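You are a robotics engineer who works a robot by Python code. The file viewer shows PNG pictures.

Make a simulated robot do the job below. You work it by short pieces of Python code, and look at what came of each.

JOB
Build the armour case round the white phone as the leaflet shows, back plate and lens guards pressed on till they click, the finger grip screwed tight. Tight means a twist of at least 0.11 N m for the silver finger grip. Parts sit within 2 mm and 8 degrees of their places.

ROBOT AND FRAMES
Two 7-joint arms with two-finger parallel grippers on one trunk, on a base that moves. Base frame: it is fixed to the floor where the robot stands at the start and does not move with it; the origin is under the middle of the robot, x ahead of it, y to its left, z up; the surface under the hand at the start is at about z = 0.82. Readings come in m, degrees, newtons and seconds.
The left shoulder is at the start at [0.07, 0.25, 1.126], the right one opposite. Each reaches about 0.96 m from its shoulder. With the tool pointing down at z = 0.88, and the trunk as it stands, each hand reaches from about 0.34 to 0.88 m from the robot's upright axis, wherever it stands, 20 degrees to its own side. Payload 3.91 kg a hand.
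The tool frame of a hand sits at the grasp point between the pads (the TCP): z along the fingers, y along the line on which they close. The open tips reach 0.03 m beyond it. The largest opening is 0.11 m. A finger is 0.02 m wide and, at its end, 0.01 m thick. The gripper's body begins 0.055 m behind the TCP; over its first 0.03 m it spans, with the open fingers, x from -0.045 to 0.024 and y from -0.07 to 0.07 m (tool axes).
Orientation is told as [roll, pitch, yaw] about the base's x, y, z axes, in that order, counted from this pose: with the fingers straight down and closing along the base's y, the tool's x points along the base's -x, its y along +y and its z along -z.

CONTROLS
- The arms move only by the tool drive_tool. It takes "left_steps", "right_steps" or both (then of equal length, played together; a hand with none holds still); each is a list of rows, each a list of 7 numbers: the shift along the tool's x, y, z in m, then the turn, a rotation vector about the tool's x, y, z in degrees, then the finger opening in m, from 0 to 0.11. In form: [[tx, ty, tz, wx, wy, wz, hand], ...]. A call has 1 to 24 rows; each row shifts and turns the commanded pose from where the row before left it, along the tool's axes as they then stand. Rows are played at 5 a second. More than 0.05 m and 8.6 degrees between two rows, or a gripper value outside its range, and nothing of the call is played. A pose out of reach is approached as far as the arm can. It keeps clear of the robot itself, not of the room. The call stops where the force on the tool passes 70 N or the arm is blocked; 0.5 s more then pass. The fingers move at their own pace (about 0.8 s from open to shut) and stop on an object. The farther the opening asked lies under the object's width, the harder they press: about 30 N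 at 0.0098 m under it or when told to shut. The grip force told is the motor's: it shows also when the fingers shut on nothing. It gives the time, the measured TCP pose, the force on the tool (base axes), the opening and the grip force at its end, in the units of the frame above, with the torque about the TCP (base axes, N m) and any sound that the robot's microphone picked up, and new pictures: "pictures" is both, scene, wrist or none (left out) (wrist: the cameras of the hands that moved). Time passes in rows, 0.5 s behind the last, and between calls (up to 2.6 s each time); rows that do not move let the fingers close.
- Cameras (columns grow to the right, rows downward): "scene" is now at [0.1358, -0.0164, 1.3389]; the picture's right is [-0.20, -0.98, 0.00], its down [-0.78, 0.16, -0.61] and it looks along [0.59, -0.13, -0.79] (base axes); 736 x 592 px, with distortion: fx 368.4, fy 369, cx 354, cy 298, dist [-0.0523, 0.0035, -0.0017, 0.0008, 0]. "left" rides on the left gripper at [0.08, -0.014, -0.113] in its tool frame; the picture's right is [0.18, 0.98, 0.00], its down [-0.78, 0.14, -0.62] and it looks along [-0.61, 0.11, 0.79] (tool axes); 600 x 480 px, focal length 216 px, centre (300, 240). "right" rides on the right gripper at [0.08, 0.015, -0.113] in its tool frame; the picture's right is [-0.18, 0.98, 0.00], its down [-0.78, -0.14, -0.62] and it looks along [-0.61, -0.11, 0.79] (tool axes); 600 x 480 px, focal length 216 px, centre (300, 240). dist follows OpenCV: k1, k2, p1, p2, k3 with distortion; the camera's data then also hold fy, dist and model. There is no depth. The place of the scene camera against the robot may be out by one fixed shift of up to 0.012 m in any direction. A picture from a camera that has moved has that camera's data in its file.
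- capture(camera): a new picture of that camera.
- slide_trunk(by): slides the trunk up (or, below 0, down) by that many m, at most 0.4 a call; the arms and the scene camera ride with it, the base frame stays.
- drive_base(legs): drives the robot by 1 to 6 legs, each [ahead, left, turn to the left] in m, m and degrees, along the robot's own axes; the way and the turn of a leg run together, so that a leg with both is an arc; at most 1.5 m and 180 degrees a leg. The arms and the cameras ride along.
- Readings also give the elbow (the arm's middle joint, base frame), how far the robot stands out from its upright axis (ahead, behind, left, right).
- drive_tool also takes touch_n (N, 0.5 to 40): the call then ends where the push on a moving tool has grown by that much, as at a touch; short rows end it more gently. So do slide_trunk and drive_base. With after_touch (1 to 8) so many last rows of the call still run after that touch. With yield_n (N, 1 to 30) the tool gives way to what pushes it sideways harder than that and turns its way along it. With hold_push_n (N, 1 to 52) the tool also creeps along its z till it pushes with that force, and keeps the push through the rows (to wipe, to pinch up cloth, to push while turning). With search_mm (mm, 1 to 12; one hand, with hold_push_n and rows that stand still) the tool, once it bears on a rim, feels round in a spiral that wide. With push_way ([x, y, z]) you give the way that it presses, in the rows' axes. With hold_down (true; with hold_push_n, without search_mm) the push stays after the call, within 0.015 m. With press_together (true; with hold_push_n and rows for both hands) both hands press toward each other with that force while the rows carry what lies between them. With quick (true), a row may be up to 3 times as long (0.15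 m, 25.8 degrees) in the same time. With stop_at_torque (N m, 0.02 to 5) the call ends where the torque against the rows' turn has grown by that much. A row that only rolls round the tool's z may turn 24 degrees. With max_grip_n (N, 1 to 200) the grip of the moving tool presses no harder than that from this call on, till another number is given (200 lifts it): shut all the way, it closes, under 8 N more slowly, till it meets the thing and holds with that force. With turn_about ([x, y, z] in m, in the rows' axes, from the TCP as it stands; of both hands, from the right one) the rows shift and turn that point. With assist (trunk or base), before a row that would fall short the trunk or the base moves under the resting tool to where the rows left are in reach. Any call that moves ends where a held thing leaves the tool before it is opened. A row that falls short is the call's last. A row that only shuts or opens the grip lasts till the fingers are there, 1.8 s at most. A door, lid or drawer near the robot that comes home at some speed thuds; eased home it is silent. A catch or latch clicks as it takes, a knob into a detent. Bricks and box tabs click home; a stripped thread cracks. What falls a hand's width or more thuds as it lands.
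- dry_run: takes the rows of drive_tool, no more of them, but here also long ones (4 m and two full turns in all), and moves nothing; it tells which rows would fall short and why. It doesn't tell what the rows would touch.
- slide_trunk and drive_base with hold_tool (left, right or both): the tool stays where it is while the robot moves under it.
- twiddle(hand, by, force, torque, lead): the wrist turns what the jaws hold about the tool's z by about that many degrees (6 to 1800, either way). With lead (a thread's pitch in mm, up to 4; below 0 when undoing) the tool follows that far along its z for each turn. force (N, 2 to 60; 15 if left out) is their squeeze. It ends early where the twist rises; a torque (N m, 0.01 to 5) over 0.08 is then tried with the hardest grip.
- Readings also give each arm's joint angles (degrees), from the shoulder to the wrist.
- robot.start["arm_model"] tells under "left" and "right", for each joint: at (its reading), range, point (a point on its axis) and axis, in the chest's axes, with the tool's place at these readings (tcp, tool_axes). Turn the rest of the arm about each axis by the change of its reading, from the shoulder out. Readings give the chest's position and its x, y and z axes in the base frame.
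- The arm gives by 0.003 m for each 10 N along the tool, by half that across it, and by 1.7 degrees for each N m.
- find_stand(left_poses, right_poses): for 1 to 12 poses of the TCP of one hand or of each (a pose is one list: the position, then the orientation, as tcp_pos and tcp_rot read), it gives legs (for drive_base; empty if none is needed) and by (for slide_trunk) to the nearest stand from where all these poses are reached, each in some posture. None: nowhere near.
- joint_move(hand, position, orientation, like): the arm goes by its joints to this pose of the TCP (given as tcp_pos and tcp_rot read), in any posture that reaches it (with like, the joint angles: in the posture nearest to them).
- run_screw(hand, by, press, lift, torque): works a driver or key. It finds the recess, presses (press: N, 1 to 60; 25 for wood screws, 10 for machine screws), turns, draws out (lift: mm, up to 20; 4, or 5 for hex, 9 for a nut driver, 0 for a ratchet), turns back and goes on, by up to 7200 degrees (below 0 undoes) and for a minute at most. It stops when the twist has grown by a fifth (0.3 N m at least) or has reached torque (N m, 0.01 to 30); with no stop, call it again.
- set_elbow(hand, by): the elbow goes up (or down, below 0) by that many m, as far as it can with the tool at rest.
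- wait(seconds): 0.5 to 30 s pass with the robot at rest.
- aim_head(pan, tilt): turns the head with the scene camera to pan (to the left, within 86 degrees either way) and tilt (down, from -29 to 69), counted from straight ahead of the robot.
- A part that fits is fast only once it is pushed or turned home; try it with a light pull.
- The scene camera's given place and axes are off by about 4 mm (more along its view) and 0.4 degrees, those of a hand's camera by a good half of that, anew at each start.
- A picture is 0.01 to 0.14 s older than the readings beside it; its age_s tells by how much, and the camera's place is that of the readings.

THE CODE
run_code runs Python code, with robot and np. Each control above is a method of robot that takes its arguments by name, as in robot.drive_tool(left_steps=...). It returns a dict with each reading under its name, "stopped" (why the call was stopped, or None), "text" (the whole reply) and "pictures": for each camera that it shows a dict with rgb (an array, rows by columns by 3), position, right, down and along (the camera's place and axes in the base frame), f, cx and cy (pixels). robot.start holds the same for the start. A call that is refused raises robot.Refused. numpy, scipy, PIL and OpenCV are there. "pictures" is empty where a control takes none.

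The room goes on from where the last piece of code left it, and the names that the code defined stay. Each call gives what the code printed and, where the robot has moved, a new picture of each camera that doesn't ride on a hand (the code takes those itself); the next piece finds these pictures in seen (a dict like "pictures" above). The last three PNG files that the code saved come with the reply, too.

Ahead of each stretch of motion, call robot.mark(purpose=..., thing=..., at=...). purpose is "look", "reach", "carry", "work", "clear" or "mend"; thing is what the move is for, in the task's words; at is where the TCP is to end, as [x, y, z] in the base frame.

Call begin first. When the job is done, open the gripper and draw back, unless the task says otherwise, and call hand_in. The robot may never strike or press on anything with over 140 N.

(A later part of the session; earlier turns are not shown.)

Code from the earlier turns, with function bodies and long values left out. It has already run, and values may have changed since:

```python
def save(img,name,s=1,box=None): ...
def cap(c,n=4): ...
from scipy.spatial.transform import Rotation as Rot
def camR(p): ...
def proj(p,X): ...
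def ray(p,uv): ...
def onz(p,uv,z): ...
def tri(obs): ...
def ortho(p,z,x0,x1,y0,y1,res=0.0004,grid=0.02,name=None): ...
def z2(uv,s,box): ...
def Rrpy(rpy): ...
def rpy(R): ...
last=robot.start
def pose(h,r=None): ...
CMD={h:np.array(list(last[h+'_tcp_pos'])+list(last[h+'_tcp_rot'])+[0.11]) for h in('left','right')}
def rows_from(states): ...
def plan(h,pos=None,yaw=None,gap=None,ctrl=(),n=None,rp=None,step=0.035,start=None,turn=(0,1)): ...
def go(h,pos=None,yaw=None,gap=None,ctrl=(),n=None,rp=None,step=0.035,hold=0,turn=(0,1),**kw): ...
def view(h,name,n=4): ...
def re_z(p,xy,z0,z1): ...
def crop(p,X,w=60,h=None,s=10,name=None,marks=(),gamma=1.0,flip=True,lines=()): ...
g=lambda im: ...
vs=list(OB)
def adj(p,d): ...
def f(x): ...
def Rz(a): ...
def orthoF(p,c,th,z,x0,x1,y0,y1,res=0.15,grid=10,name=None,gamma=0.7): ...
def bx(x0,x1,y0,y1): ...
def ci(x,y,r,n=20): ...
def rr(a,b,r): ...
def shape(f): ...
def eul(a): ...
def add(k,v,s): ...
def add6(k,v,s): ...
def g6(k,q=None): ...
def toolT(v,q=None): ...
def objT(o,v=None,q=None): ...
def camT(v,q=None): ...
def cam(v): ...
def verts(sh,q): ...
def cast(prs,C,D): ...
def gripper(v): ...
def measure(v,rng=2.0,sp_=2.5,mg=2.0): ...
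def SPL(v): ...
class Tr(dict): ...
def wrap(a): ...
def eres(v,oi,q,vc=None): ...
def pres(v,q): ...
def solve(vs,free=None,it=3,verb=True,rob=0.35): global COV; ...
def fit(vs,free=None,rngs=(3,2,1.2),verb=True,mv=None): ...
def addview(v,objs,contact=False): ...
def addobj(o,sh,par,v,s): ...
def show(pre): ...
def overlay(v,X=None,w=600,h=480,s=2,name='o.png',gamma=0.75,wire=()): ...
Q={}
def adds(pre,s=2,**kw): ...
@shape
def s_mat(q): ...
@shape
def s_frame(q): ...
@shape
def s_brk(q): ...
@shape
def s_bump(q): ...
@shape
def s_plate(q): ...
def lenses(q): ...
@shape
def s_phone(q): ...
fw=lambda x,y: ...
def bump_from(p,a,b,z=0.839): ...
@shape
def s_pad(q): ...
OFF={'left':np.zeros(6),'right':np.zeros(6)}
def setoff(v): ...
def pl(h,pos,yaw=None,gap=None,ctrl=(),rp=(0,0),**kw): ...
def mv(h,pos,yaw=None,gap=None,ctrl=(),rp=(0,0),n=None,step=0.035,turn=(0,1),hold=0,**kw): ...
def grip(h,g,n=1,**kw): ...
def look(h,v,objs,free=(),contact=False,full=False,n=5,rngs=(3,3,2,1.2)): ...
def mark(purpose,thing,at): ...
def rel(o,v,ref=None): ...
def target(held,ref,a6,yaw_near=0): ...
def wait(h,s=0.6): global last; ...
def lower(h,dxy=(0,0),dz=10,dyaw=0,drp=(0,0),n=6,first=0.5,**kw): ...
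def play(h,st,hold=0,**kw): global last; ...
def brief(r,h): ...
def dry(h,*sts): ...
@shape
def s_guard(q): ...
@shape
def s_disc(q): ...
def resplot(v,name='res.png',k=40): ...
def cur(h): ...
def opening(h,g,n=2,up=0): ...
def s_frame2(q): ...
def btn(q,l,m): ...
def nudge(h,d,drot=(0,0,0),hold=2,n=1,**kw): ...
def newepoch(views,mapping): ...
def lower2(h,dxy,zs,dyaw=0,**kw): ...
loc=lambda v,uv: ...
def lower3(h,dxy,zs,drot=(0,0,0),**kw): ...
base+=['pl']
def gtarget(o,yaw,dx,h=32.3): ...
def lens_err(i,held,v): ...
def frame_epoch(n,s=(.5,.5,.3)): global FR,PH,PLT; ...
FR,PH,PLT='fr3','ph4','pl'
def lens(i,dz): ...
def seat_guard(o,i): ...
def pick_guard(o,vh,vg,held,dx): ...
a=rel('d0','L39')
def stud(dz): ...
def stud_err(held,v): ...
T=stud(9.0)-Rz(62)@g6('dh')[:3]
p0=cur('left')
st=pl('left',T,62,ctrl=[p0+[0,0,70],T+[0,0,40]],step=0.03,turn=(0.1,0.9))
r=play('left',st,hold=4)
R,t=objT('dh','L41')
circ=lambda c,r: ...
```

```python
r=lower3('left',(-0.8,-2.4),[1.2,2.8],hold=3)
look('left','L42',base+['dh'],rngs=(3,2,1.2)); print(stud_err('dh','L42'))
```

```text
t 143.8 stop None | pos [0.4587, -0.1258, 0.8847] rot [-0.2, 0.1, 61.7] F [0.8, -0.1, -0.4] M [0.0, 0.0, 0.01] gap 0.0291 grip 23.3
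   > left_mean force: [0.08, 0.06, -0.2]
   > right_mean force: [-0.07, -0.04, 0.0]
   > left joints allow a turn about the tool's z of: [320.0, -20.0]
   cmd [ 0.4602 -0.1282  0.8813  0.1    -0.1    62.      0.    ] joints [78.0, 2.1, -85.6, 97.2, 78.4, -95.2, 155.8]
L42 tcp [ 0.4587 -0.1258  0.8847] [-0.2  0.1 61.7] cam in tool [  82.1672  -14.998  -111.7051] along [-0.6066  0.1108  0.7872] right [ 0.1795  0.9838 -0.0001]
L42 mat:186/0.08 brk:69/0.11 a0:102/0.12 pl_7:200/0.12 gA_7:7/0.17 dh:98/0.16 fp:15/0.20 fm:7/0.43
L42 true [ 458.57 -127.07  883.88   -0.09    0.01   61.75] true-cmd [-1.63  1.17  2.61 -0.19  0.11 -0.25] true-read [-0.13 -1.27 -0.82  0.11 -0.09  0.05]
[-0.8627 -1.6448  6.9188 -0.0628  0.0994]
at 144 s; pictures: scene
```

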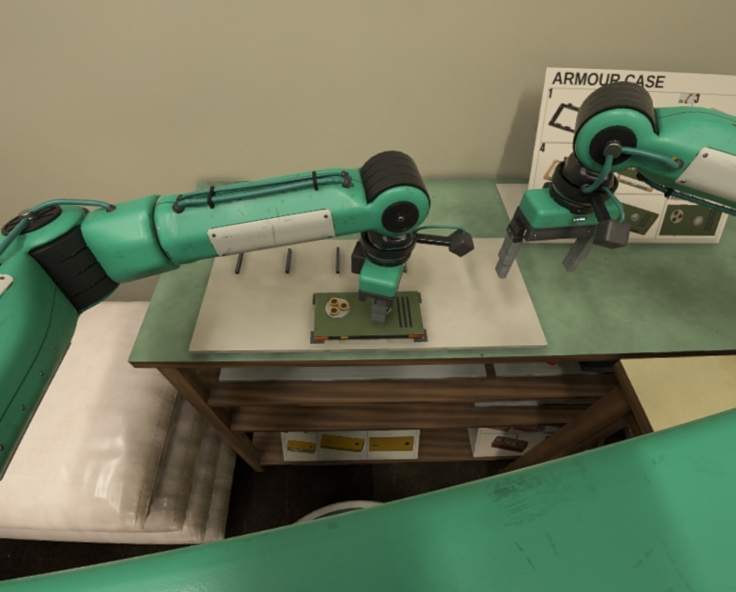

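```python
r=lower3('left',(0.55,1.1),[0.5],hold=3)
look('left','L43',base+['dh'],rngs=(3,2,1.2)); print(stud_err('dh','L43'))
```

```text
t 144.7 stop None | pos [0.459, -0.1253, 0.8848] rot [-0.2, 0.1, 61.7] F [-0.2, 0.2, -0.1] M [-0.1, 0.0, -0.05] gap 0.0291 grip 23.2
   > left_mean force: [-0.27, 0.1, -0.43]
   > right_mean force: [-0.32, -0.24, 0.27]
   > left joints allow a turn about the tool's z of: [320.0, -20.0]
   cmd [ 0.4609 -0.1273  0.8808  0.1    -0.1    62.      0.    ] joints [78.0, 2.2, -85.6, 97.2, 78.4, -95.2, 155.8]
L43 tcp [ 0.459  -0.1253  0.8848] [-0.2  0.1 61.7] cam in tool [  82.1671  -14.9976 -111.6051] along [-0.6066  0.1108  0.7872] right [ 0.1794  0.9838 -0.0002]
L43 mat:186/0.09 brk:69/0.12 a0:102/0.11 pl_7:202/0.13 gA_7:9/0.14 dh:99/0.16 fp:15/0.18 fm:7/0.48
L43 true [ 458.87 -126.53  883.93   -0.1     0.02   61.74] true-cmd [-2.08  0.73  3.17 -0.2   0.12 -0.26] true-read [-0.13 -1.23 -0.87  0.1  -0.08  0.04]
[-0.67   -1.0688  6.971  -0.0671  0.1077]
at 145 s; pictures: scene
```

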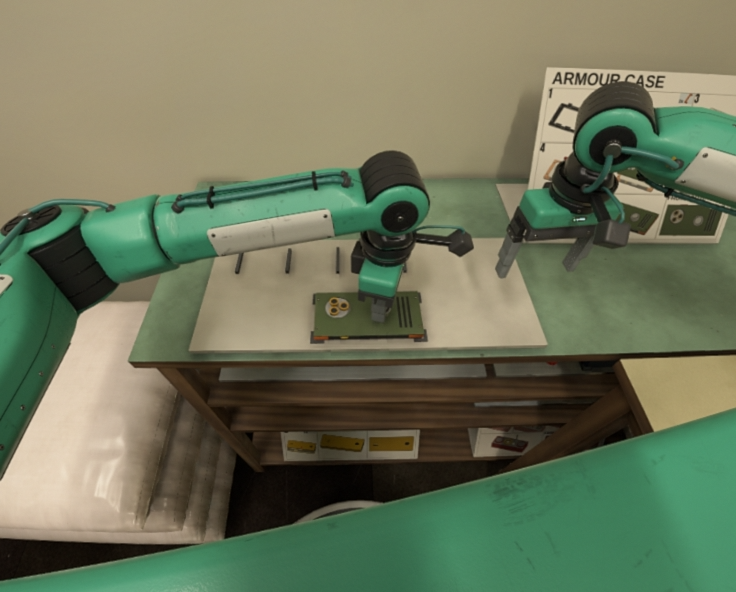

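```python
r=lower3('left',(0.45,0.7),[0.1,0.6,1.4,2.4,3.4,4.4,5.4],touch_n=3)
look('left','L44',base+['dh'],contact=True,rngs=(3,2,1.2)); print(stud_err('dh','L44')); vs.remove('L44')
```

```text
t 146.7 stop stopped in row 7 (left hand): the force on the tool changed by as much as was asked; the commanded pose now lies on the row's line, as far along as the tool got | pos [0.4588, -0.1268, 0.8808] rot [-0.2, 0.1, 61.7] F [-0.8, -0.9, -0.3] M [-0.02, 0.0, 0.03] gap 0.0291 grip 23.2
   > left joints allow a turn about the tool's z of: [320.0, -20.0]
   cmd [ 0.4615 -0.1267  0.8776  0.1    -0.1    62.      0.    ] joints [77.8, 2.3, -85.7, 97.3, 78.1, -95.0, 155.6]
L44 tcp [ 0.4588 -0.1268  0.8808] [-0.2  0.1 61.7] cam in tool [  78.5401  -13.731  -113.5159] along [-0.6059  0.1123  0.7876] right [ 0.1798  0.9837 -0.0019]
L44 mat:185/0.15 brk:69/0.23 a0:106/0.12 pl_7:208/0.17 gA_7:6/0.26 dh:95/0.16 fp:14/0.16 fm:7/0.55
L44 true [ 459.67 -125.71  880.88   -0.11    0.04   61.77]
[-0.0325 -0.1209  3.9249 -0.0795  0.1281]
at 147 s; pictures: scene
```

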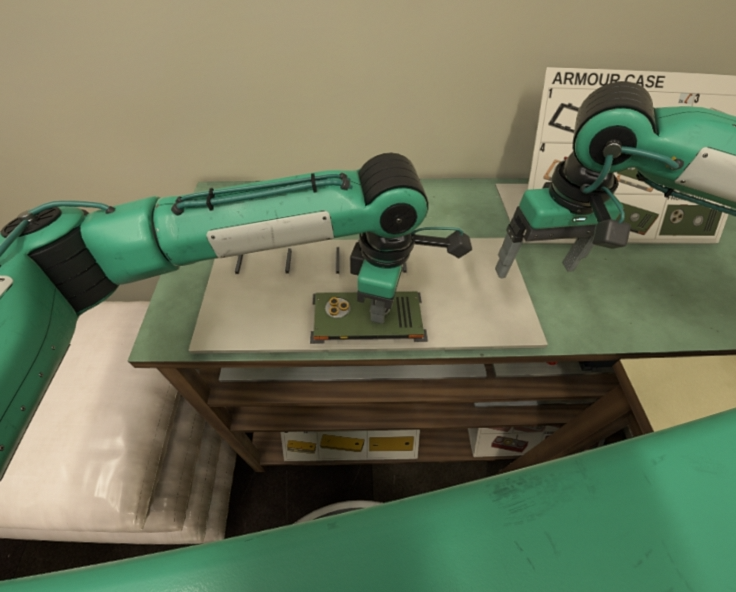

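```python
mark('work','screw the silver finger grip tight',g6('L44')[:3]-[0,0,3.9])
def roll(n,deg,**kw):
    global last
    y0=last['left_tcp_rot'][2]; j0=last['left_joint angles'][6]
    rows=[[0,0,0,0,0,float(d),0.0] for d in ([deg]*n if np.isscalar(deg) else deg)]
    r=robot.drive_tool(left_steps=rows,**kw); last=r; brief(r,'left')
    print('   turned',j0-r['left_joint angles'][6],'joints',r['left_joint angles'])
    CMD['left'][5]-=j0-r['left_joint angles'][6]
    return r
try: r=roll(0,[8,14]+[18]*8,hold_push_n=4,stop_at_torque=0.12,turn_about=[0.0004,0,0.03])
except robot.Refused as ex:
    print('refused',ex); r=roll(0,[8,14]+[18]*8,hold_push_n=4,stop_at_torque=0.12)
frame_epoch(8)
look('left','L45',base+['dh'],free=[FR],contact=True,rngs=(3,3,2,1.2)); print(stud_err('dh','L45')); vs.remove('L45')
overlay('L45',X=[300,190],w=200,h=160,s=6,name='a.png',gamma=0.8);
```

```text
t 149.3 stop None | pos [0.4605, -0.1258, 0.8797] rot [-0.2, -0.2, -104.5] F [-1.1, -0.8, 4.6] M [-0.01, -0.01, 0.01] gap 0.0291 grip 22.8
   > left joints allow a turn about the tool's z of: [160.0, -190.0]
   turned 165.7 joints [82.5, 2.2, -90.6, 96.8, 82.6, -89.9, -10.1]
L45 tcp [ 0.4605 -0.1258  0.8797] [  -0.2   -0.2 -104.5] cam in tool [  79.1773  -15.8131 -114.0226] along [-0.6047  0.108   0.7891] right [ 0.1754  0.9845 -0.0004]
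L45 mat:186/0.10 brk:61/0.10 ph4_8:10/0.04 a0:75/0.16 a1:85/0.17 pl_8:241/0.23 gB_8:44/0.17 gA_8:44/0.13 gC_8:51/0.18 dh:91/0.16 fp:12/0.26 fm:7/0.21
L45 true [ 459.64 -126.65  880.35   -0.2    -0.19 -104.6 ]
[-0.0563  0.238   3.3895 -0.1673 -0.1015]
at 149 s; pictures: scene, a.png
```

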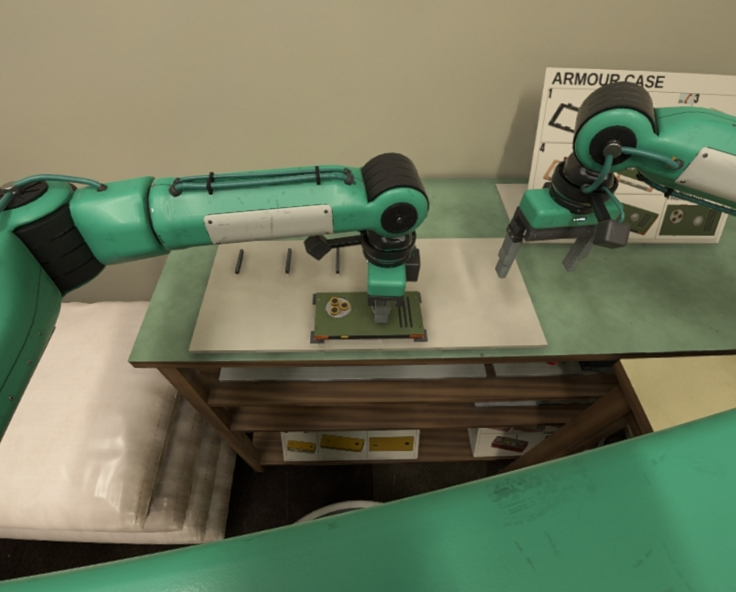

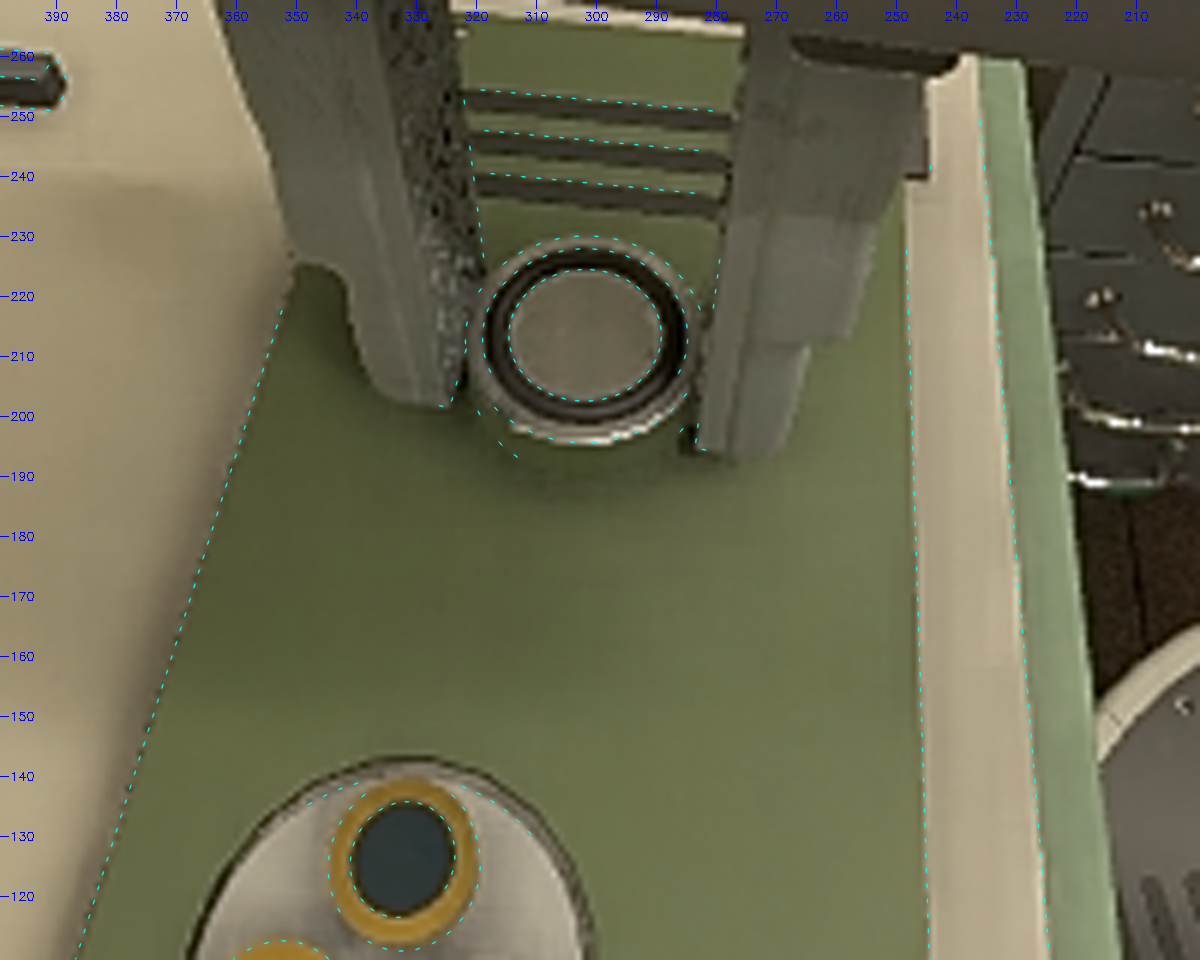

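```python
r=roll(0,[10]+[18]*7+[10],hold_push_n=4,stop_at_torque=0.12,turn_about=[0.0004,0,0.03])
frame_epoch(9)
look('left','L46',base+['dh'],free=[FR],contact=True,rngs=(3,3,2,1.2)); print(stud_err('dh','L46')); vs.remove('L46')
print(rel(FR,None,'brk'))
```

```text
t 151.5 stop None | pos [0.4595, -0.1267, 0.8787] rot [0.1, -0.1, 109.5] F [-0.1, 0.3, 5.4] M [-0.05, -0.02, 0.02] gap 0.0291 grip 23.6
   > left joints allow a turn about the tool's z of: [10.0, -330.0]
   turned 145.4 joints [85.0, 2.2, -93.1, 96.9, 84.5, -87.3, -155.5]
L46 tcp [ 0.4595 -0.1267  0.8787] [  0.1  -0.1 109.5] cam in tool [  79.4473  -13.8169 -114.7631] along [-0.6049  0.1094  0.7888] right [0.178 0.984 0.   ]
L46 mat:277/0.31 brk:64/0.08 a0:39/0.16 a1:136/0.07 a2:99/0.07 a3:82/0.07 pl_9:184/0.06 gB_9:15/0.09 gA_9:15/0.10 dh:101/0.23 fp:13/0.20 fm:6/0.49
L46 true [ 459.07 -126.32  879.83    0.09   -0.06  109.59]
[-0.0474 -0.1945  2.8673  0.125   0.033 ]
[-0.0881 -0.3258  0.      0.      0.     -0.1064]
at 151 s; pictures: scene
```

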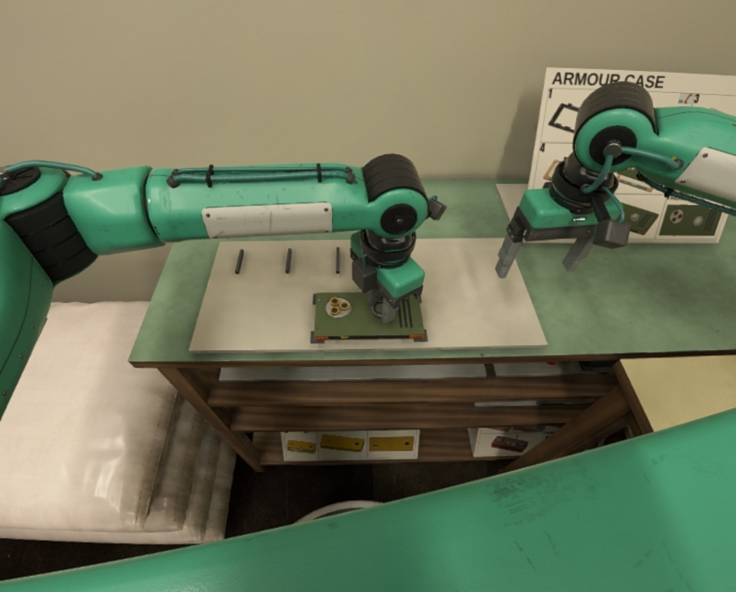

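```python
def rewind(deg,up=2.4):
    global last
    j0=last['left_joint angles'][6]; n=int(np.ceil((deg-24)/23.9))
    rows=[[0,0,-up*1e-3*0.6,0,0,0,0.039],[0,0,-up*1e-3*0.4,0,0,0,0.039]]+[[0,0,0,0,0,-float(d),0.039] for d in [12]+[(deg-24)/n]*n+[12]]
    r=robot.drive_tool(left_steps=rows); last=r; brief(r,'left'); CMD['left'][5]-=j0-r['left_joint angles'][6]; CMD['left'][6]=0.039
    print(r['left_joint angles'])
rewind(310)
frame_epoch(10)
R,t=objT(FR); addobj('dS','disc',FR,list((stud(2.87)-t)@R)+[0,0,0],[.15,.15,1,.5,.5,0])
look('left','L47',base+['dS'],free=[FR,'dS'],contact=True,rngs=(3,3,2,1.2)); print(stud_err('dS','L47'),rel('dS','L47')); vs.remove('L47')
overlay('L47',X=[300,200],w=120,h=100,s=8,name='a.png',gamma=0.8);
```

```text
t 155.0 stop None | pos [0.4589, -0.1251, 0.8813] rot [0.4, 0.1, 59.8] F [-0.1, 0.4, 0.4] M [0.02, 0.01, -0.01] gap 0.0393 grip 0.0
   > left joints allow a turn about the tool's z of: [320.0, -20.0]
[72.4, 1.5, -80.4, 97.1, 73.5, -100.8, 152.3]
L47 tcp [ 0.4589 -0.1251  0.8813] [ 0.4  0.1 59.8] cam in tool [  80.5907  -13.9647 -111.3597] along [-0.6065  0.1094  0.7876] right [ 0.1767  0.9843 -0.0007]
L47 mat:173/0.13 brk:67/0.11 a0:103/0.10 pl_10:198/0.12 gA_10:7/0.18 dS:97/0.15 fp:22/0.19 fm:14/0.56
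L47 true [ 458.57 -125.54  880.94    0.47    0.07   59.78]
[-0.012  -0.0071  2.8303  0.0355 -0.0611] [ -0.4174  -1.2288 -33.3741  -0.0491  -0.5303 -70.9501]
at 155 s; pictures: scene, a.png
```

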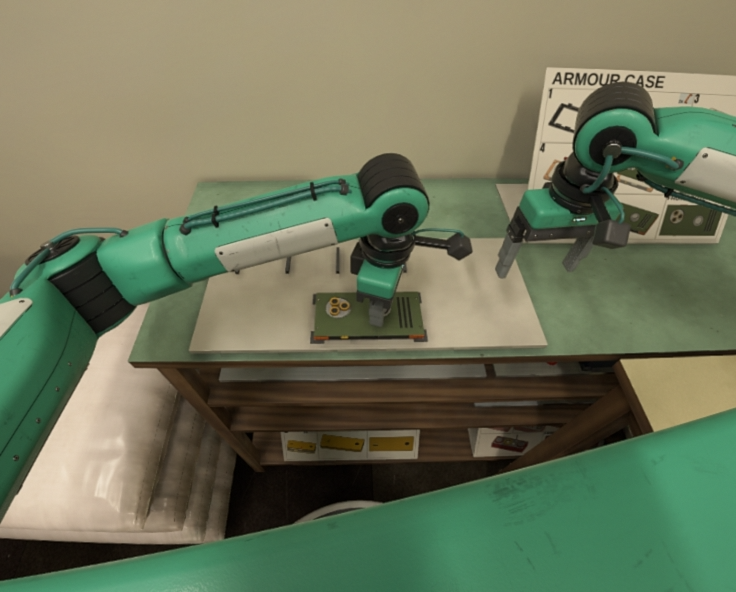

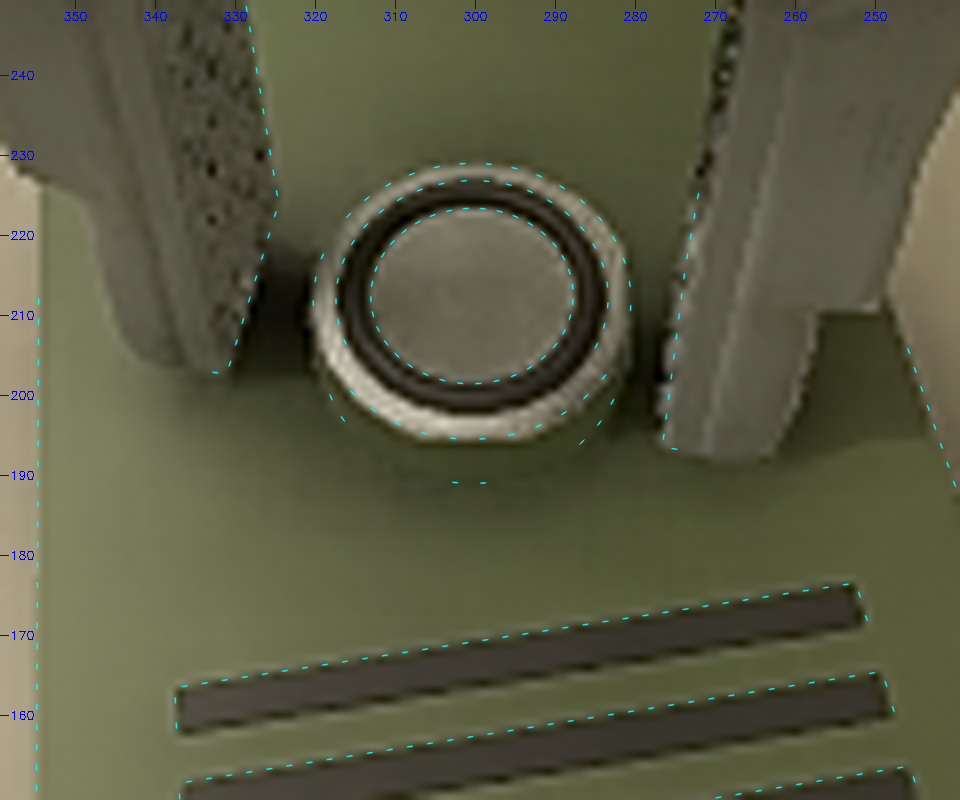

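```python
def regrip(v,F=8):
    global last
    a=rel('dS',v)
    r=robot.drive_tool(left_steps=[[0,a[1]*0.5e-3,0,0,0,0,0.034],[0,0,0,0,0,0,0.0]],max_grip_n=F); last=r; brief(r,'left'); CMD['left'][6]=0
    return -a[0]*1e-3
def stroke(degs,ex,**kw):
    global last
    j0=last['left_joint angles'][6]
    r=robot.drive_tool(left_steps=[[0,0,d/360*1.3e-3,0,0,float(d),0.0] for d in degs],turn_about=[float(ex),0,0.03],**kw); last=r; brief(r,'left')
    print('   turned',j0-r['left_joint angles'][6],r['left_joint angles']); CMD['left'][5]-=j0-r['left_joint angles'][6]
    return r
def look_disc(v,n,z):
    frame_epoch(n); R,t=objT(FR); addobj('dS','disc',FR,list((stud(z)-t)@R)+[0,0,0],[.15,.15,1,.5,.5,0])
    look('left',v,base+['dS'],free=[FR,'dS'],contact=True,rngs=(3,3,2,1.2)); print(stud_err('dS',v),rel('dS',v),rel(FR,None,'brk')); vs.remove(v)
ex=regrip('L47')
r=stroke([8,14]+[18]*15+[12,6],ex,stop_at_torque=0.08)
look_disc('L48',11,1.8)
```

```text
t 156.4 stop None | pos [0.4589, -0.1269, 0.8802] rot [0.2, -0.1, 59.8] F [-0.7, 0.0, 0.4] M [-0.02, -0.03, 0.03] gap 0.0296 grip 7.1
   > left joints allow a turn about the tool's z of: [320.0, -20.0]
t 160.6 stop None | pos [0.4586, -0.1269, 0.8793] rot [0.2, -0.3, 109.4] F [-0.5, -0.9, 3.1] M [-0.07, -0.01, 0.01] gap 0.0296 grip 7.5
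   > left joints allow a turn about the tool's z of: [10.0, -330.0]
   turned 307.79999999999995 [85.4, 2.1, -93.7, 96.8, 85.1, -86.8, -155.6]
L48 tcp [ 0.4586 -0.1269  0.8793] [  0.2  -0.3 109.4] cam in tool [  80.0476  -16.0507 -113.7774] along [-0.6049  0.11    0.7886] right [0.1789 0.9839 0.    ]
L48 mat:277/0.21 brk:63/0.09 a0:39/0.10 a1:136/0.06 a2:99/0.06 a3:83/0.07 pl_11:182/0.07 gB_11:15/0.12 gA_11:13/0.08 dS:97/0.23 fp:15/0.14 fm:7/0.50
L48 true [ 459.45 -126.11  879.75    0.2    -0.33  109.5 ]
[-0.0139 -0.0348  1.6206  0.0777  0.0101] [  -0.5911   -0.1004  -33.403    -0.106    -0.3333 -120.8002] [ 0.2948 -0.2477  0.      0.      0.     -0.2655]
at 161 s; pictures: scene
```

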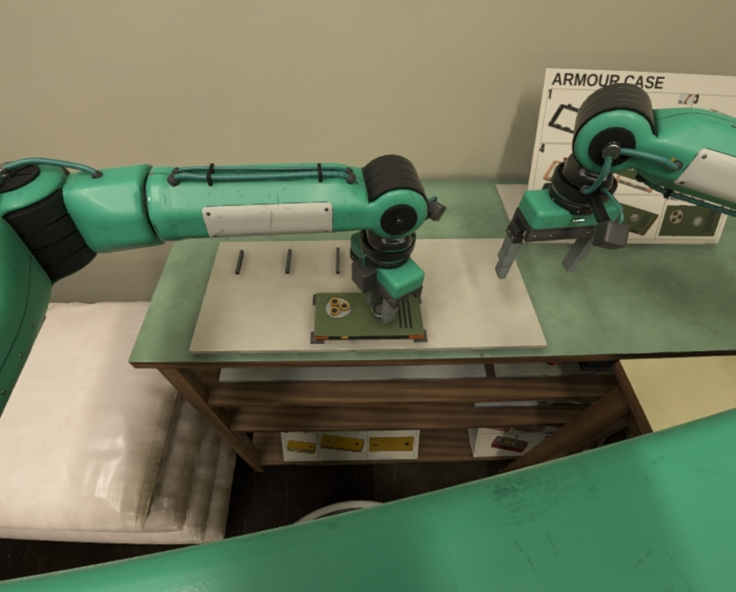

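```python
mark('work','screw the silver finger grip tight',(459.5,-126.1,878.5))
rewind(310,1.0)
look_disc('L49',12,1.6)
```

```text
t 164.4 stop None | pos [0.4609, -0.1266, 0.8809] rot [0.4, 0.2, 59.7] F [-0.3, -1.0, 0.1] M [-0.04, 0.03, 0.01] gap 0.0397 grip 0.1
   > left joints allow a turn about the tool's z of: [320.0, -20.0]
[72.6, 1.6, -80.4, 96.9, 73.6, -100.5, 152.0]
L49 tcp [ 0.4609 -0.1266  0.8809] [ 0.4  0.2 59.7] cam in tool [  81.4242  -12.9648 -113.9098] along [-0.6062  0.1082  0.7879] right [0.1778 0.9841 0.0017]
L49 mat:177/0.15 brk:67/0.07 a0:102/0.10 pl_12:198/0.11 gA_12:6/0.12 dS:102/0.17 fp:22/0.13 fm:13/0.73
L49 true [ 460.25 -126.19  880.78    0.33    0.14   59.67]
[ 0.02   -0.0144  1.7595  0.0675  0.0257] [ -0.493    0.2731 -34.3038   0.0956  -0.3291 -70.9931] [ 0.2473 -0.234   0.      0.      0.     -0.286 ]
at 164 s; pictures: scene
```

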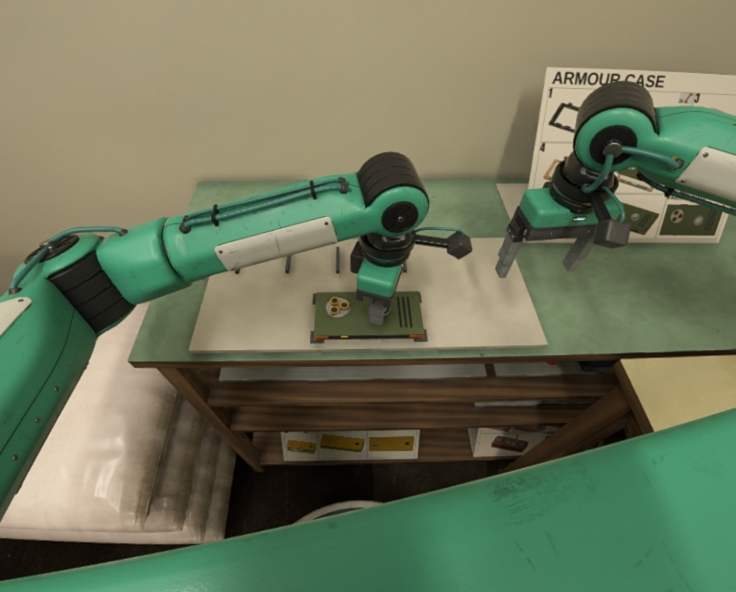

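```python
ex=regrip('L49')
r=stroke([8,14]+[18]*15+[12,6],ex,stop_at_torque=0.08)
look_disc('L50',13,0.6)
```

```text
t 165.8 stop None | pos [0.4604, -0.1266, 0.8811] rot [0.1, 0.0, 59.5] F [0.1, 0.1, 1.3] M [0.03, 0.04, -0.01] gap 0.0295 grip 5.5
   > left joints allow a turn about the tool's z of: [320.0, -20.0]
t 170.0 stop None | pos [0.4589, -0.1267, 0.8795] rot [-0.1, -0.2, 109.6] F [1.2, 1.3, -0.5] M [0.0, -0.03, 0.0] gap 0.0294 grip 5.7
   > left joints allow a turn about the tool's z of: [10.0, -330.0]
   turned 307.1 [86.8, 2.0, -94.5, 97.0, 86.1, -85.9, -155.0]
L50 tcp [ 0.4589 -0.1267  0.8795] [ -0.1  -0.2 109.6] cam in tool [  80.3484  -13.8001 -112.7572] along [-0.6059  0.1104  0.7879] right [0.1797 0.9837 0.0004]
L50 mat:276/0.23 brk:63/0.07 a0:39/0.12 a1:137/0.06 a2:99/0.06 a3:83/0.06 pl_13:184/0.06 gB_13:15/0.14 gA_13:13/0.13 dS:94/0.20 fp:14/0.11 fm:7/0.61
L50 true [ 458.87 -126.46  879.14   -0.05   -0.21  109.7 ]
[-0.0433 -0.0422  0.6343  0.0828 -0.0533] [  -0.3439   -0.065   -33.7834   -0.1199   -0.1198 -120.7898] [-0.2485 -0.4937  0.      0.      0.     -0.0528]
at 170 s; pictures: scene
```

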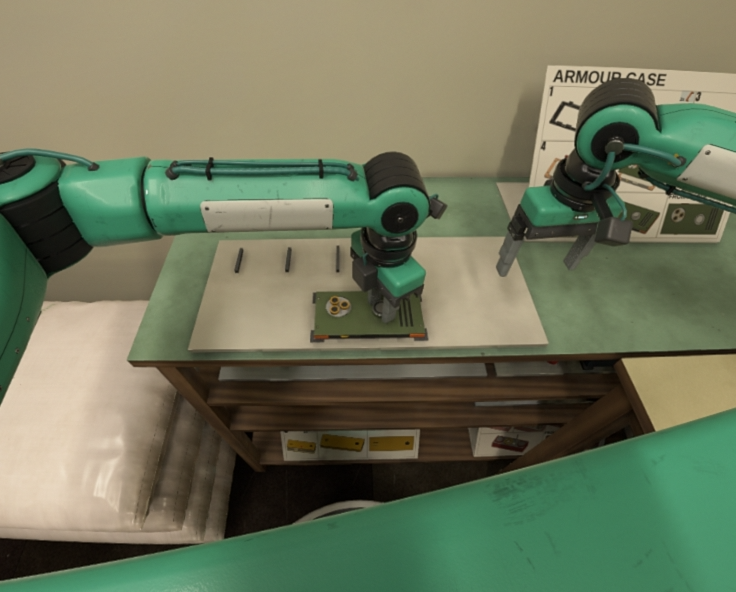

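```python
rewind(290,0.3)
look_disc('L51',14,0.6)
```

```text
t 173.9 stop None | pos [0.4591, -0.1272, 0.8782] rot [0.1, 0.2, 39.7] F [-0.1, 0.3, 0.0] M [-0.02, 0.0, 0.01] gap 0.0393 grip 0.1
   > left joints allow a turn about the tool's z of: [300.0, -40.0]
[74.0, 1.9, -82.4, 97.0, 74.9, -98.5, 132.6]
L51 tcp [ 0.4591 -0.1272  0.8782] [ 0.1  0.2 39.7] cam in tool [  79.1413  -13.71   -114.0485] along [-0.606   0.1095  0.7879] right [ 0.1777  0.9841 -0.    ]
L51 mat:179/0.19 brk:64/0.05 a0:56/0.06 pl_14:214/0.07 gA_14:10/0.11 dS:101/0.13 fp:20/0.15 fm:13/0.43
L51 true [ 459.32 -125.76  878.05    0.12    0.17   39.73]
[ 0.0173 -0.0334  0.6286  0.1194 -0.0419] [ -0.7897  -0.5102 -32.697    0.177   -0.2473 -50.7548] [-0.4356 -0.5502  0.      0.      0.      0.0129]
at 174 s; pictures: scene
```

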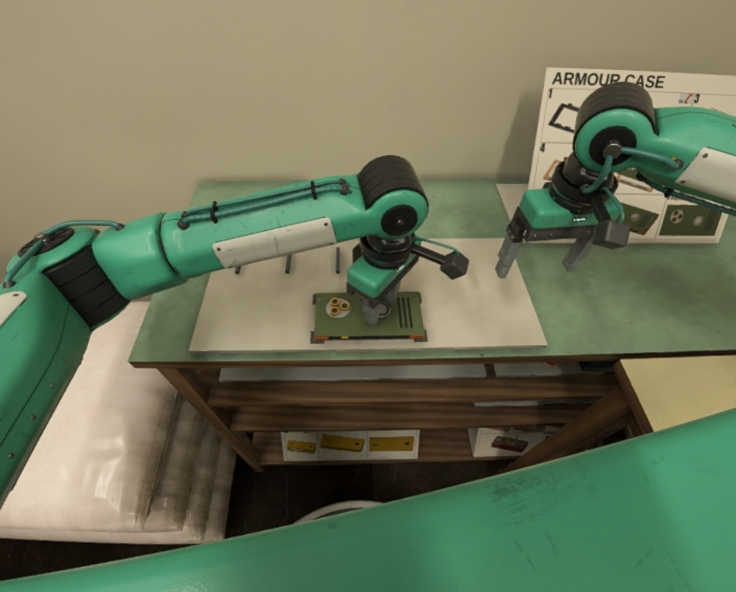

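```python
ex=regrip('L51',F=10)
r=stroke([8,12,12,12,12,12,12,10,10]+[7]*15,ex,stop_at_torque=0.08)
print(r['text'])
```

```text
t 175.1 stop None | pos [0.4592, -0.1275, 0.8785] rot [0.1, 0.1, 39.7] F [2.8, -2.3, 0.4] M [-0.05, -0.02, -0.01] gap 0.0291 grip 8.2
   > left joints allow a turn about the tool's z of: [300.0, -40.0]
t 178.6 stop stopped in row 15 (left hand): the torque grew by the amount asked; the commanded pose is now the measured one | pos [0.4594, -0.1277, 0.8776] rot [-0.3, 0.0, -92.5] F [-0.7, -0.8, 0.6] M [-0.03, 0.01, 0.01] gap 0.0291 grip 8.2
   > left joints allow a turn about the tool's z of: [170.0, -180.0]
   turned 130.6 [81.2, 2.2, -89.4, 96.8, 81.3, -91.2, 2.1]
time_s: 178.6
left_tcp_pos: [0.4594, -0.1277, 0.8776]
left_tcp_rot: [-0.3, 0.0, -92.5]
left_ft_force: [-0.7, -0.8, 0.6]
left_moment: [-0.03, 0.01, 0.01]
left_finger_gap: 0.0291
left_grasp_force: 8.2
left_joint angles: [81.2, 2.2, -89.4, 96.8, 81.3, -91.2, 2.1]
left_elbow: [0.4652, 0.245, 1.0624]
right_tcp_pos: [0.4343, -0.3517, 0.9518]
right_tcp_rot: [0.0, 0.1, -5.3]
right_ft_force: [0.5, 0.5, -1.0]
right_moment: [-0.01, 0.0, -0.02]
right_finger_gap: 0.0963
right_grasp_force: 0.0
right_joint angles: [88.2, 75.1, -85.0, 128.0, -88.5, 93.0, -121.8]
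right_elbow: [0.1891, -0.6319, 1.1248]
left joints allow a turn about the tool's z of: [170.0, -180.0]
trunk travel left (down, up): [-0.562, 0.378]
robot x, y, heading: [-0.0, -0.0024, -0.1]
stands out: [0.533, 0.29, 0.313, 0.707]
chest position: [0.0029, -0.0023, 1.1265]
chest axes: [[1.0, -0.0001, -0.0035], [0.0001, 1.0, 0.0019], [0.0035, -0.0019, 1.0]]
head pan, tilt: [-11.8, 52.5]
stopped in row 15 (left hand): the torque grew by the amount asked; the commanded pose is now the measured one
at 179 s; pictures: scene
```

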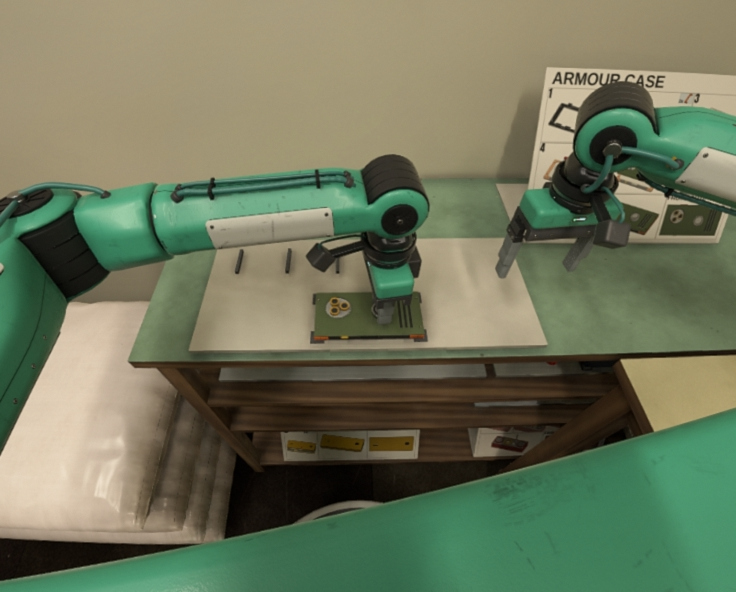

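```python
look_disc('L52',15,0.15)
Ms=[]
for i in range(4):
    q=robot.capture(camera='left')
    if 'left_moment' in q: Ms.append(q['left_moment'])
print(Ms, q.keys())
save(q['pictures']['left']['rgb'],'l52.png',2)
```

```text
L52 tcp [ 0.4594 -0.1277  0.8776] [ -0.3   0.  -92.5] cam in tool [  80.4475  -15.0205 -114.1229] along [-0.6046  0.1104  0.7888] right [0.1797 0.9837 0.    ]
L52 mat:177/0.10 brk:58/0.12 ph4_15:8/0.15 a0:12/0.09 a1:67/0.14 pl_15:260/0.15 gB_15:43/0.38 gA_15:44/0.20 gC_15:52/0.35 dS:89/0.13 fp:13/0.16 fm:7/0.34
L52 true [ 459.19 -126.88  878.32   -0.24   -0.13  -92.37]
[-0.0137  0.015  -0.0326 -0.1218 -0.0708] [ -0.6962   0.0241 -33.6264   0.0393  -0.2899  81.4031] [-0.3266 -0.153   0.      0.      0.      0.0648]
[] dict_keys(['stopped', 'text', 'taken', 'pictures'])
at 179 s; pictures: l52.png
```

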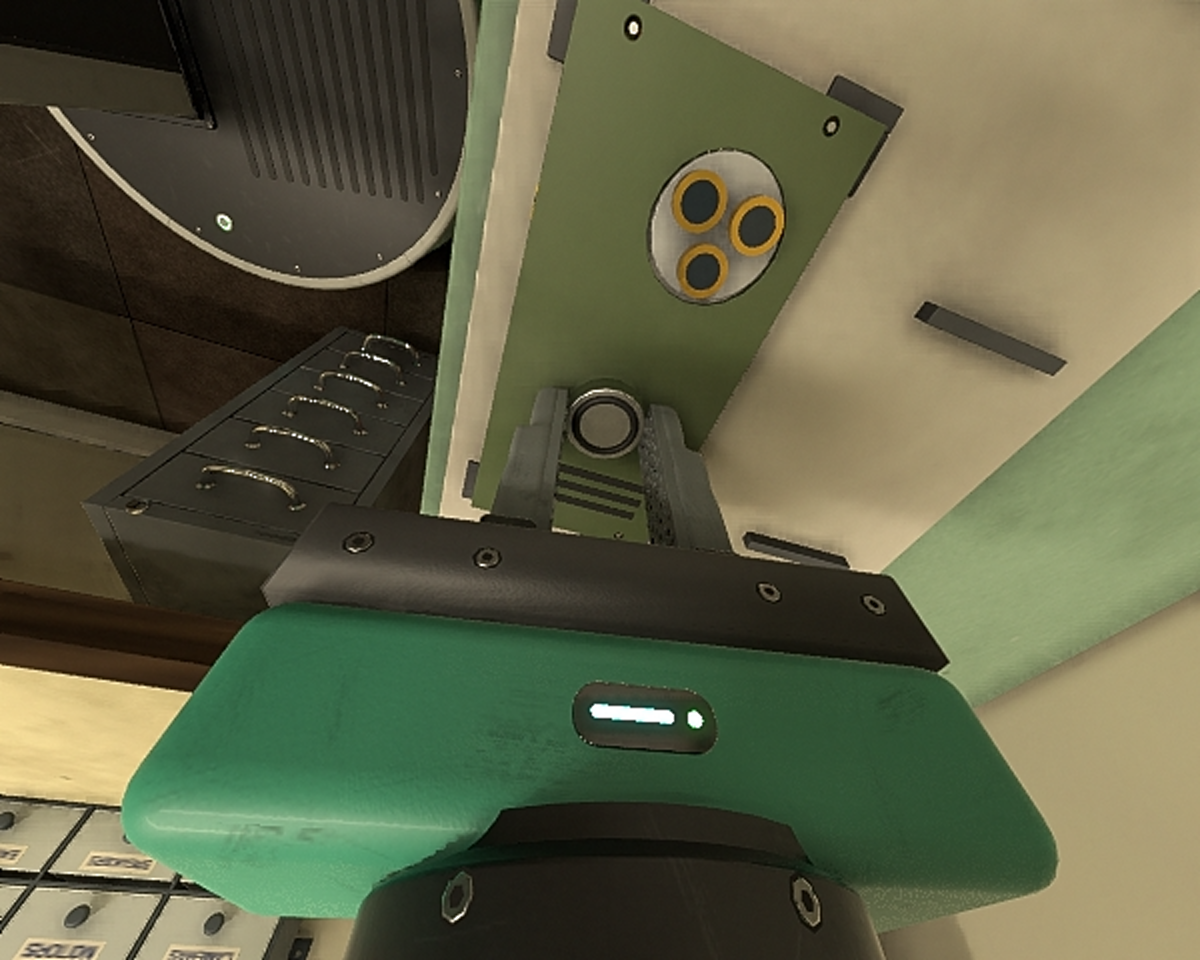

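```python
def tighten(degs,stop):
    global last
    j0=last['left_tcp_rot'][2]
    r=robot.drive_tool(left_steps=[[0,0,0,0,0,float(d),0.0] for d in degs],turn_about=[float(ex),0,0.03],stop_at_torque=stop); last=r; brief(r,'left')
    print('   turned',j0-r['left_tcp_rot'][2])
    return r
ex=0.0007
r=tighten([1.0]*5,0.16)
```

```text
t 180.8 stop None | pos [0.4596, -0.1278, 0.8775] rot [-0.3, 0.0, -97.2] F [2.4, 1.1, 0.3] M [0.0, -0.07, 0.07] gap 0.0291 grip 8.6
   > left joints allow a turn about the tool's z of: [170.0, -180.0]
   turned 4.700000000000003
at 181 s; pictures: scene
```

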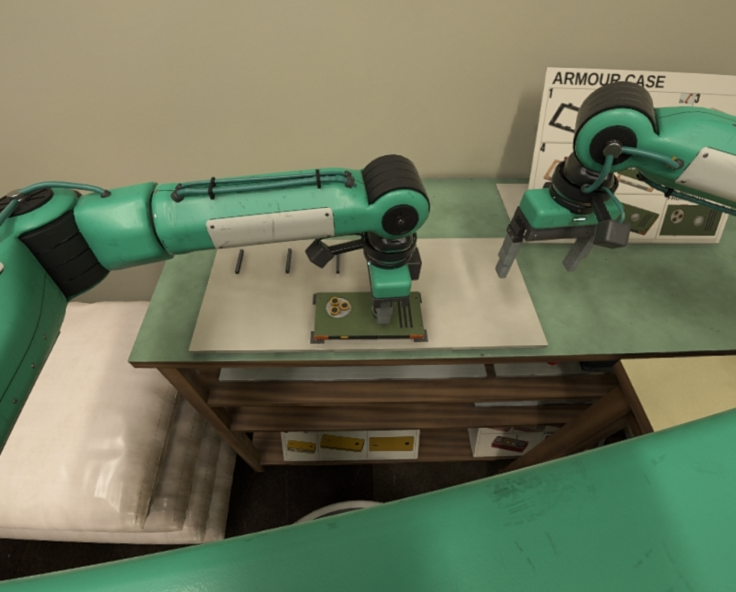

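```python
r=wait('left',0.5); print(r['text'])
look_disc('L53',16,0.0)
import PIL.Image as I
ims=[]
for v in ['L52','L53']:
    c=cam(v); ims.append(np.array(I.fromarray(c['rgb']).crop((262,175,342,250)).resize((720,675),I.LANCZOS)))
I.fromarray(np.hstack(ims)).save('cmp.png')
```

```text
t 181.3 stop None | pos [0.4595, -0.1278, 0.8775] rot [-0.3, 0.1, -97.2] F [2.5, 1.8, 0.1] M [0.04, -0.06, 0.1] gap 0.0291 grip 8.6
   > left_mean force: [2.21, 1.42, 0.05]
   > right_mean force: [-0.11, 0.05, 0.13]
time_s: 181.3
left_tcp_pos: [0.4595, -0.1278, 0.8775]
left_tcp_rot: [-0.3, 0.1, -97.2]
left_ft_force: [2.5, 1.8, 0.1]
left_mean force: [2.21, 1.42, 0.05]
left_moment: [0.04, -0.06, 0.1]
left_finger_gap: 0.0291
left_grasp_force: 8.6
left_joint angles: [81.3, 2.1, -89.6, 96.8, 81.4, -91.1, -2.6]
left_elbow: [0.4651, 0.2463, 1.068]
right_tcp_pos: [0.4345, -0.3516, 0.9517]
right_tcp_rot: [-0.1, 0.1, -5.3]
right_ft_force: [-0.4, -0.8, -0.5]
right_mean force: [-0.11, 0.05, 0.13]
right_moment: [-0.02, -0.02, -0.01]
right_finger_gap: 0.0963
right_grasp_force: 0.1
right_joint angles: [88.2, 75.1, -85.0, 128.0, -88.5, 93.0, -121.8]
right_elbow: [0.1891, -0.6319, 1.1248]
trunk travel left (down, up): [-0.562, 0.378]
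robot x, y, heading: [-0.0, -0.0024, -0.1]
stands out: [0.533, 0.29, 0.313, 0.707]
chest position: [0.0033, -0.0021, 1.1264]
chest axes: [[1.0, 0.0, -0.0038], [0.0, 1.0, 0.0017], [0.0038, -0.0017, 1.0]]
head pan, tilt: [-11.8, 52.5]
L53 tcp [ 0.4595 -0.1278  0.8775] [ -0.3   0.1 -97.2] cam in tool [  80.7655  -16.3226 -114.7753] along [-0.6065  0.1103  0.7874] right [ 0.1778  0.9841 -0.0009]
L53 mat:179/0.15 brk:44/0.10 ph4_16:10/0.22 a0:47/0.12 a1:76/0.16 pl_16:249/0.13 gB_16:41/0.32 gA_16:39/0.26 gC_16:51/0.33 dS:89/0.13 fp:11/0.13 fm:7/0.26
L53 true [ 459.26 -126.93  878.25   -0.16   -0.07  -97.25]
[-0.0356  0.0079 -0.0371 -0.1262 -0.0927] [ -0.7636   0.0427 -33.5605  -0.0457  -0.2427  85.8458] [ 0.0436 -0.0667  0.      0.      0.     -0.3721]
at 181 s; pictures: scene, cmp.png
```

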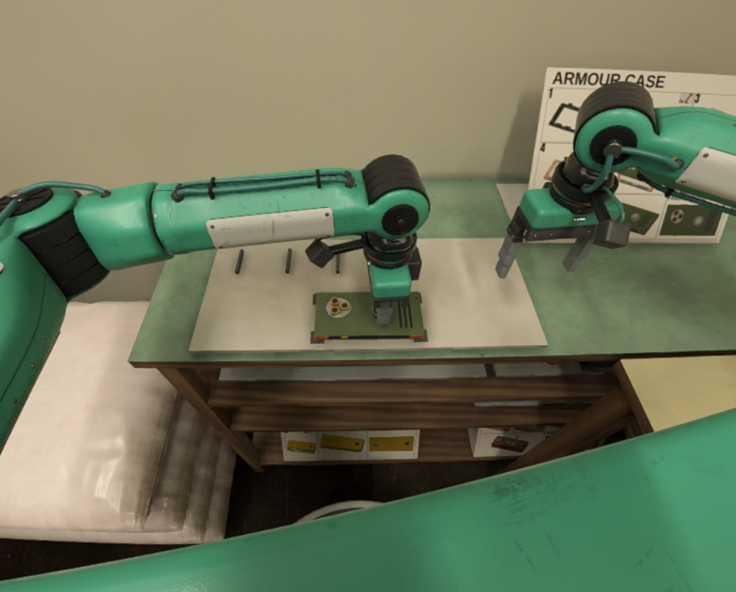

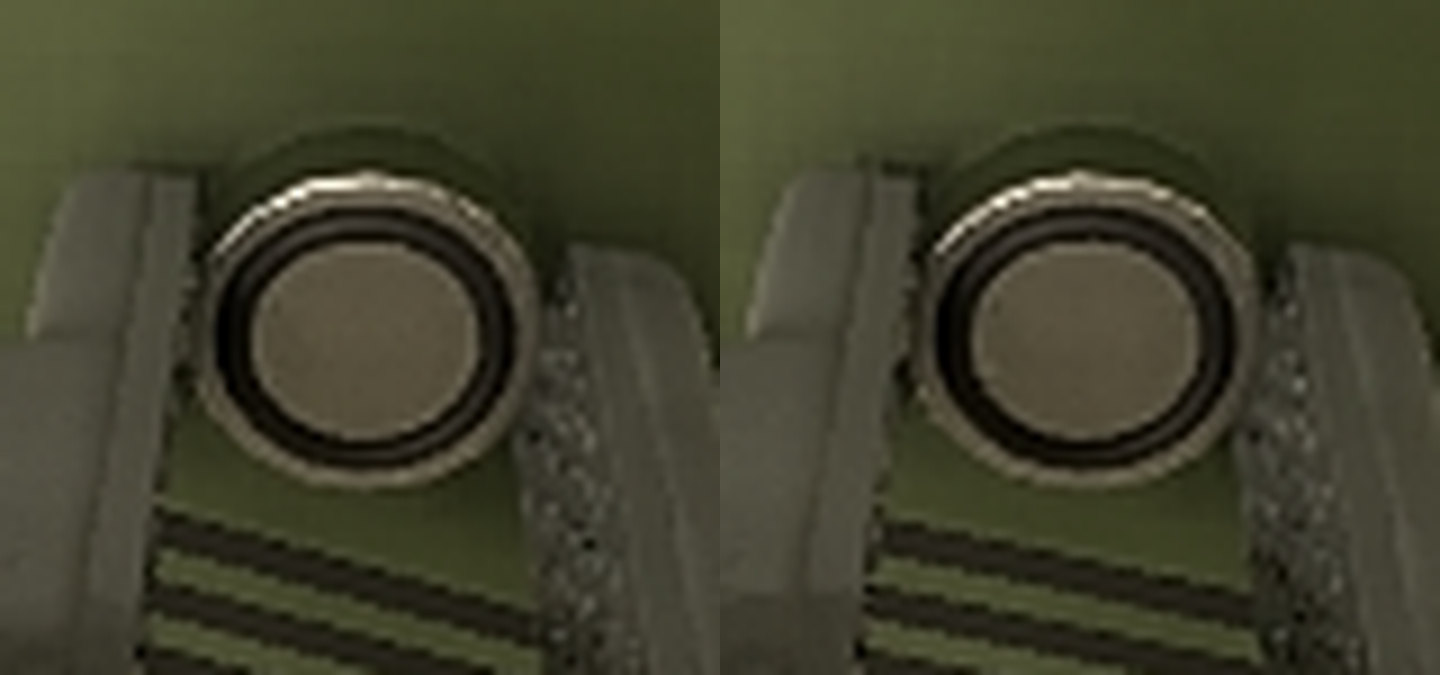

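```python
r=tighten([1.5]*5,0.10)
for i in range(2): wait('left',0.5)
```

```text
t 182.6 stop None | pos [0.4596, -0.1273, 0.8776] rot [-0.4, -0.2, -104.7] F [-1.1, -1.3, 0.1] M [-0.04, -0.03, 0.05] gap 0.0295 grip 9.7
   > left joints allow a turn about the tool's z of: [160.0, -190.0]
   turned 7.5
t 183.1 stop None | pos [0.4597, -0.1273, 0.8776] rot [-0.4, -0.2, -104.8] F [0.1, -0.5, -0.7] M [0.0, 0.0, 0.07] gap 0.0295 grip 9.3
   > left_mean force: [-0.61, -0.44, 0.15]
   > right_mean force: [-0.03, -0.08, 0.02]
t 183.6 stop None | pos [0.4597, -0.1273, 0.8776] rot [-0.4, -0.2, -104.8] F [-0.7, -0.8, -0.4] M [-0.05, 0.04, 0.06] gap 0.0295 grip 9.6
   > left_mean force: [-0.13, -0.55, 0.07]
   > right_mean force: [-0.4, -0.24, -0.39]
at 184 s; pictures: scene
```

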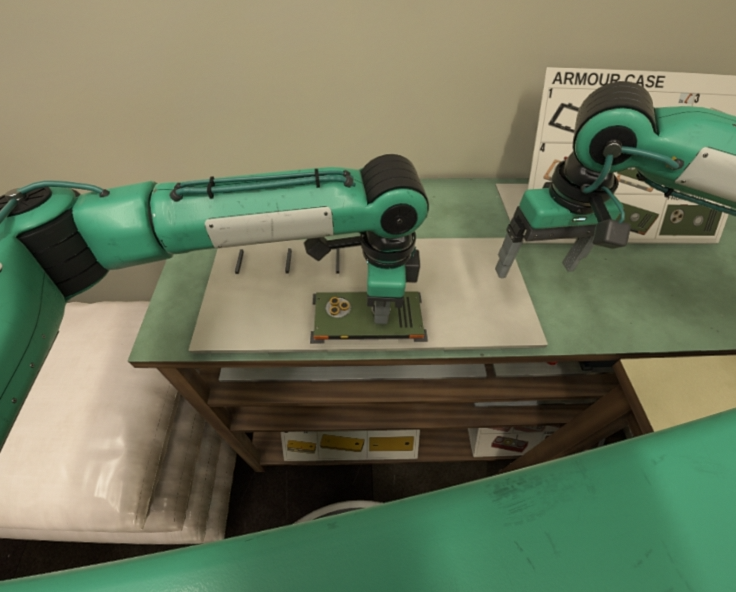

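```python
j0=last['left_tcp_rot'][2]
r=robot.drive_tool(left_steps=[[0,0,0,0,0,0,0.0]]+[[0,0,0,0,0,1.0,0.0]]*4,turn_about=[float(ex),0,0.03],stop_at_torque=0.13,max_grip_n=20); last=r; brief(r,'left'); print('turned',j0-r['left_tcp_rot'][2])
for i in range(2): wait('left',0.5)
```

```text
t 184.9 stop None | pos [0.4593, -0.1275, 0.8774] rot [0.0, -0.3, -109.0] F [2.7, -2.0, 2.2] M [-0.08, -0.04, 0.05] gap 0.0293 grip 16.7
   > left joints allow a turn about the tool's z of: [150.0, -190.0]
turned 4.200000000000003
t 185.4 stop None | pos [0.4594, -0.1274, 0.8774] rot [0.0, -0.3, -109.1] F [2.0, -0.9, 1.4] M [-0.01, -0.08, 0.07] gap 0.0292 grip 17.0
   > left_mean force: [2.69, -1.14, 1.81]
   > right_mean force: [0.01, 0.27, -0.01]
t 185.9 stop None | pos [0.4594, -0.1274, 0.8774] rot [0.0, -0.3, -109.1] F [2.8, -1.8, 2.6] M [-0.05, -0.06, 0.06] gap 0.0292 grip 17.3
   > left_mean force: [2.65, -1.41, 2.64]
   > right_mean force: [0.21, -0.03, -0.28]
at 186 s; pictures: scene
```

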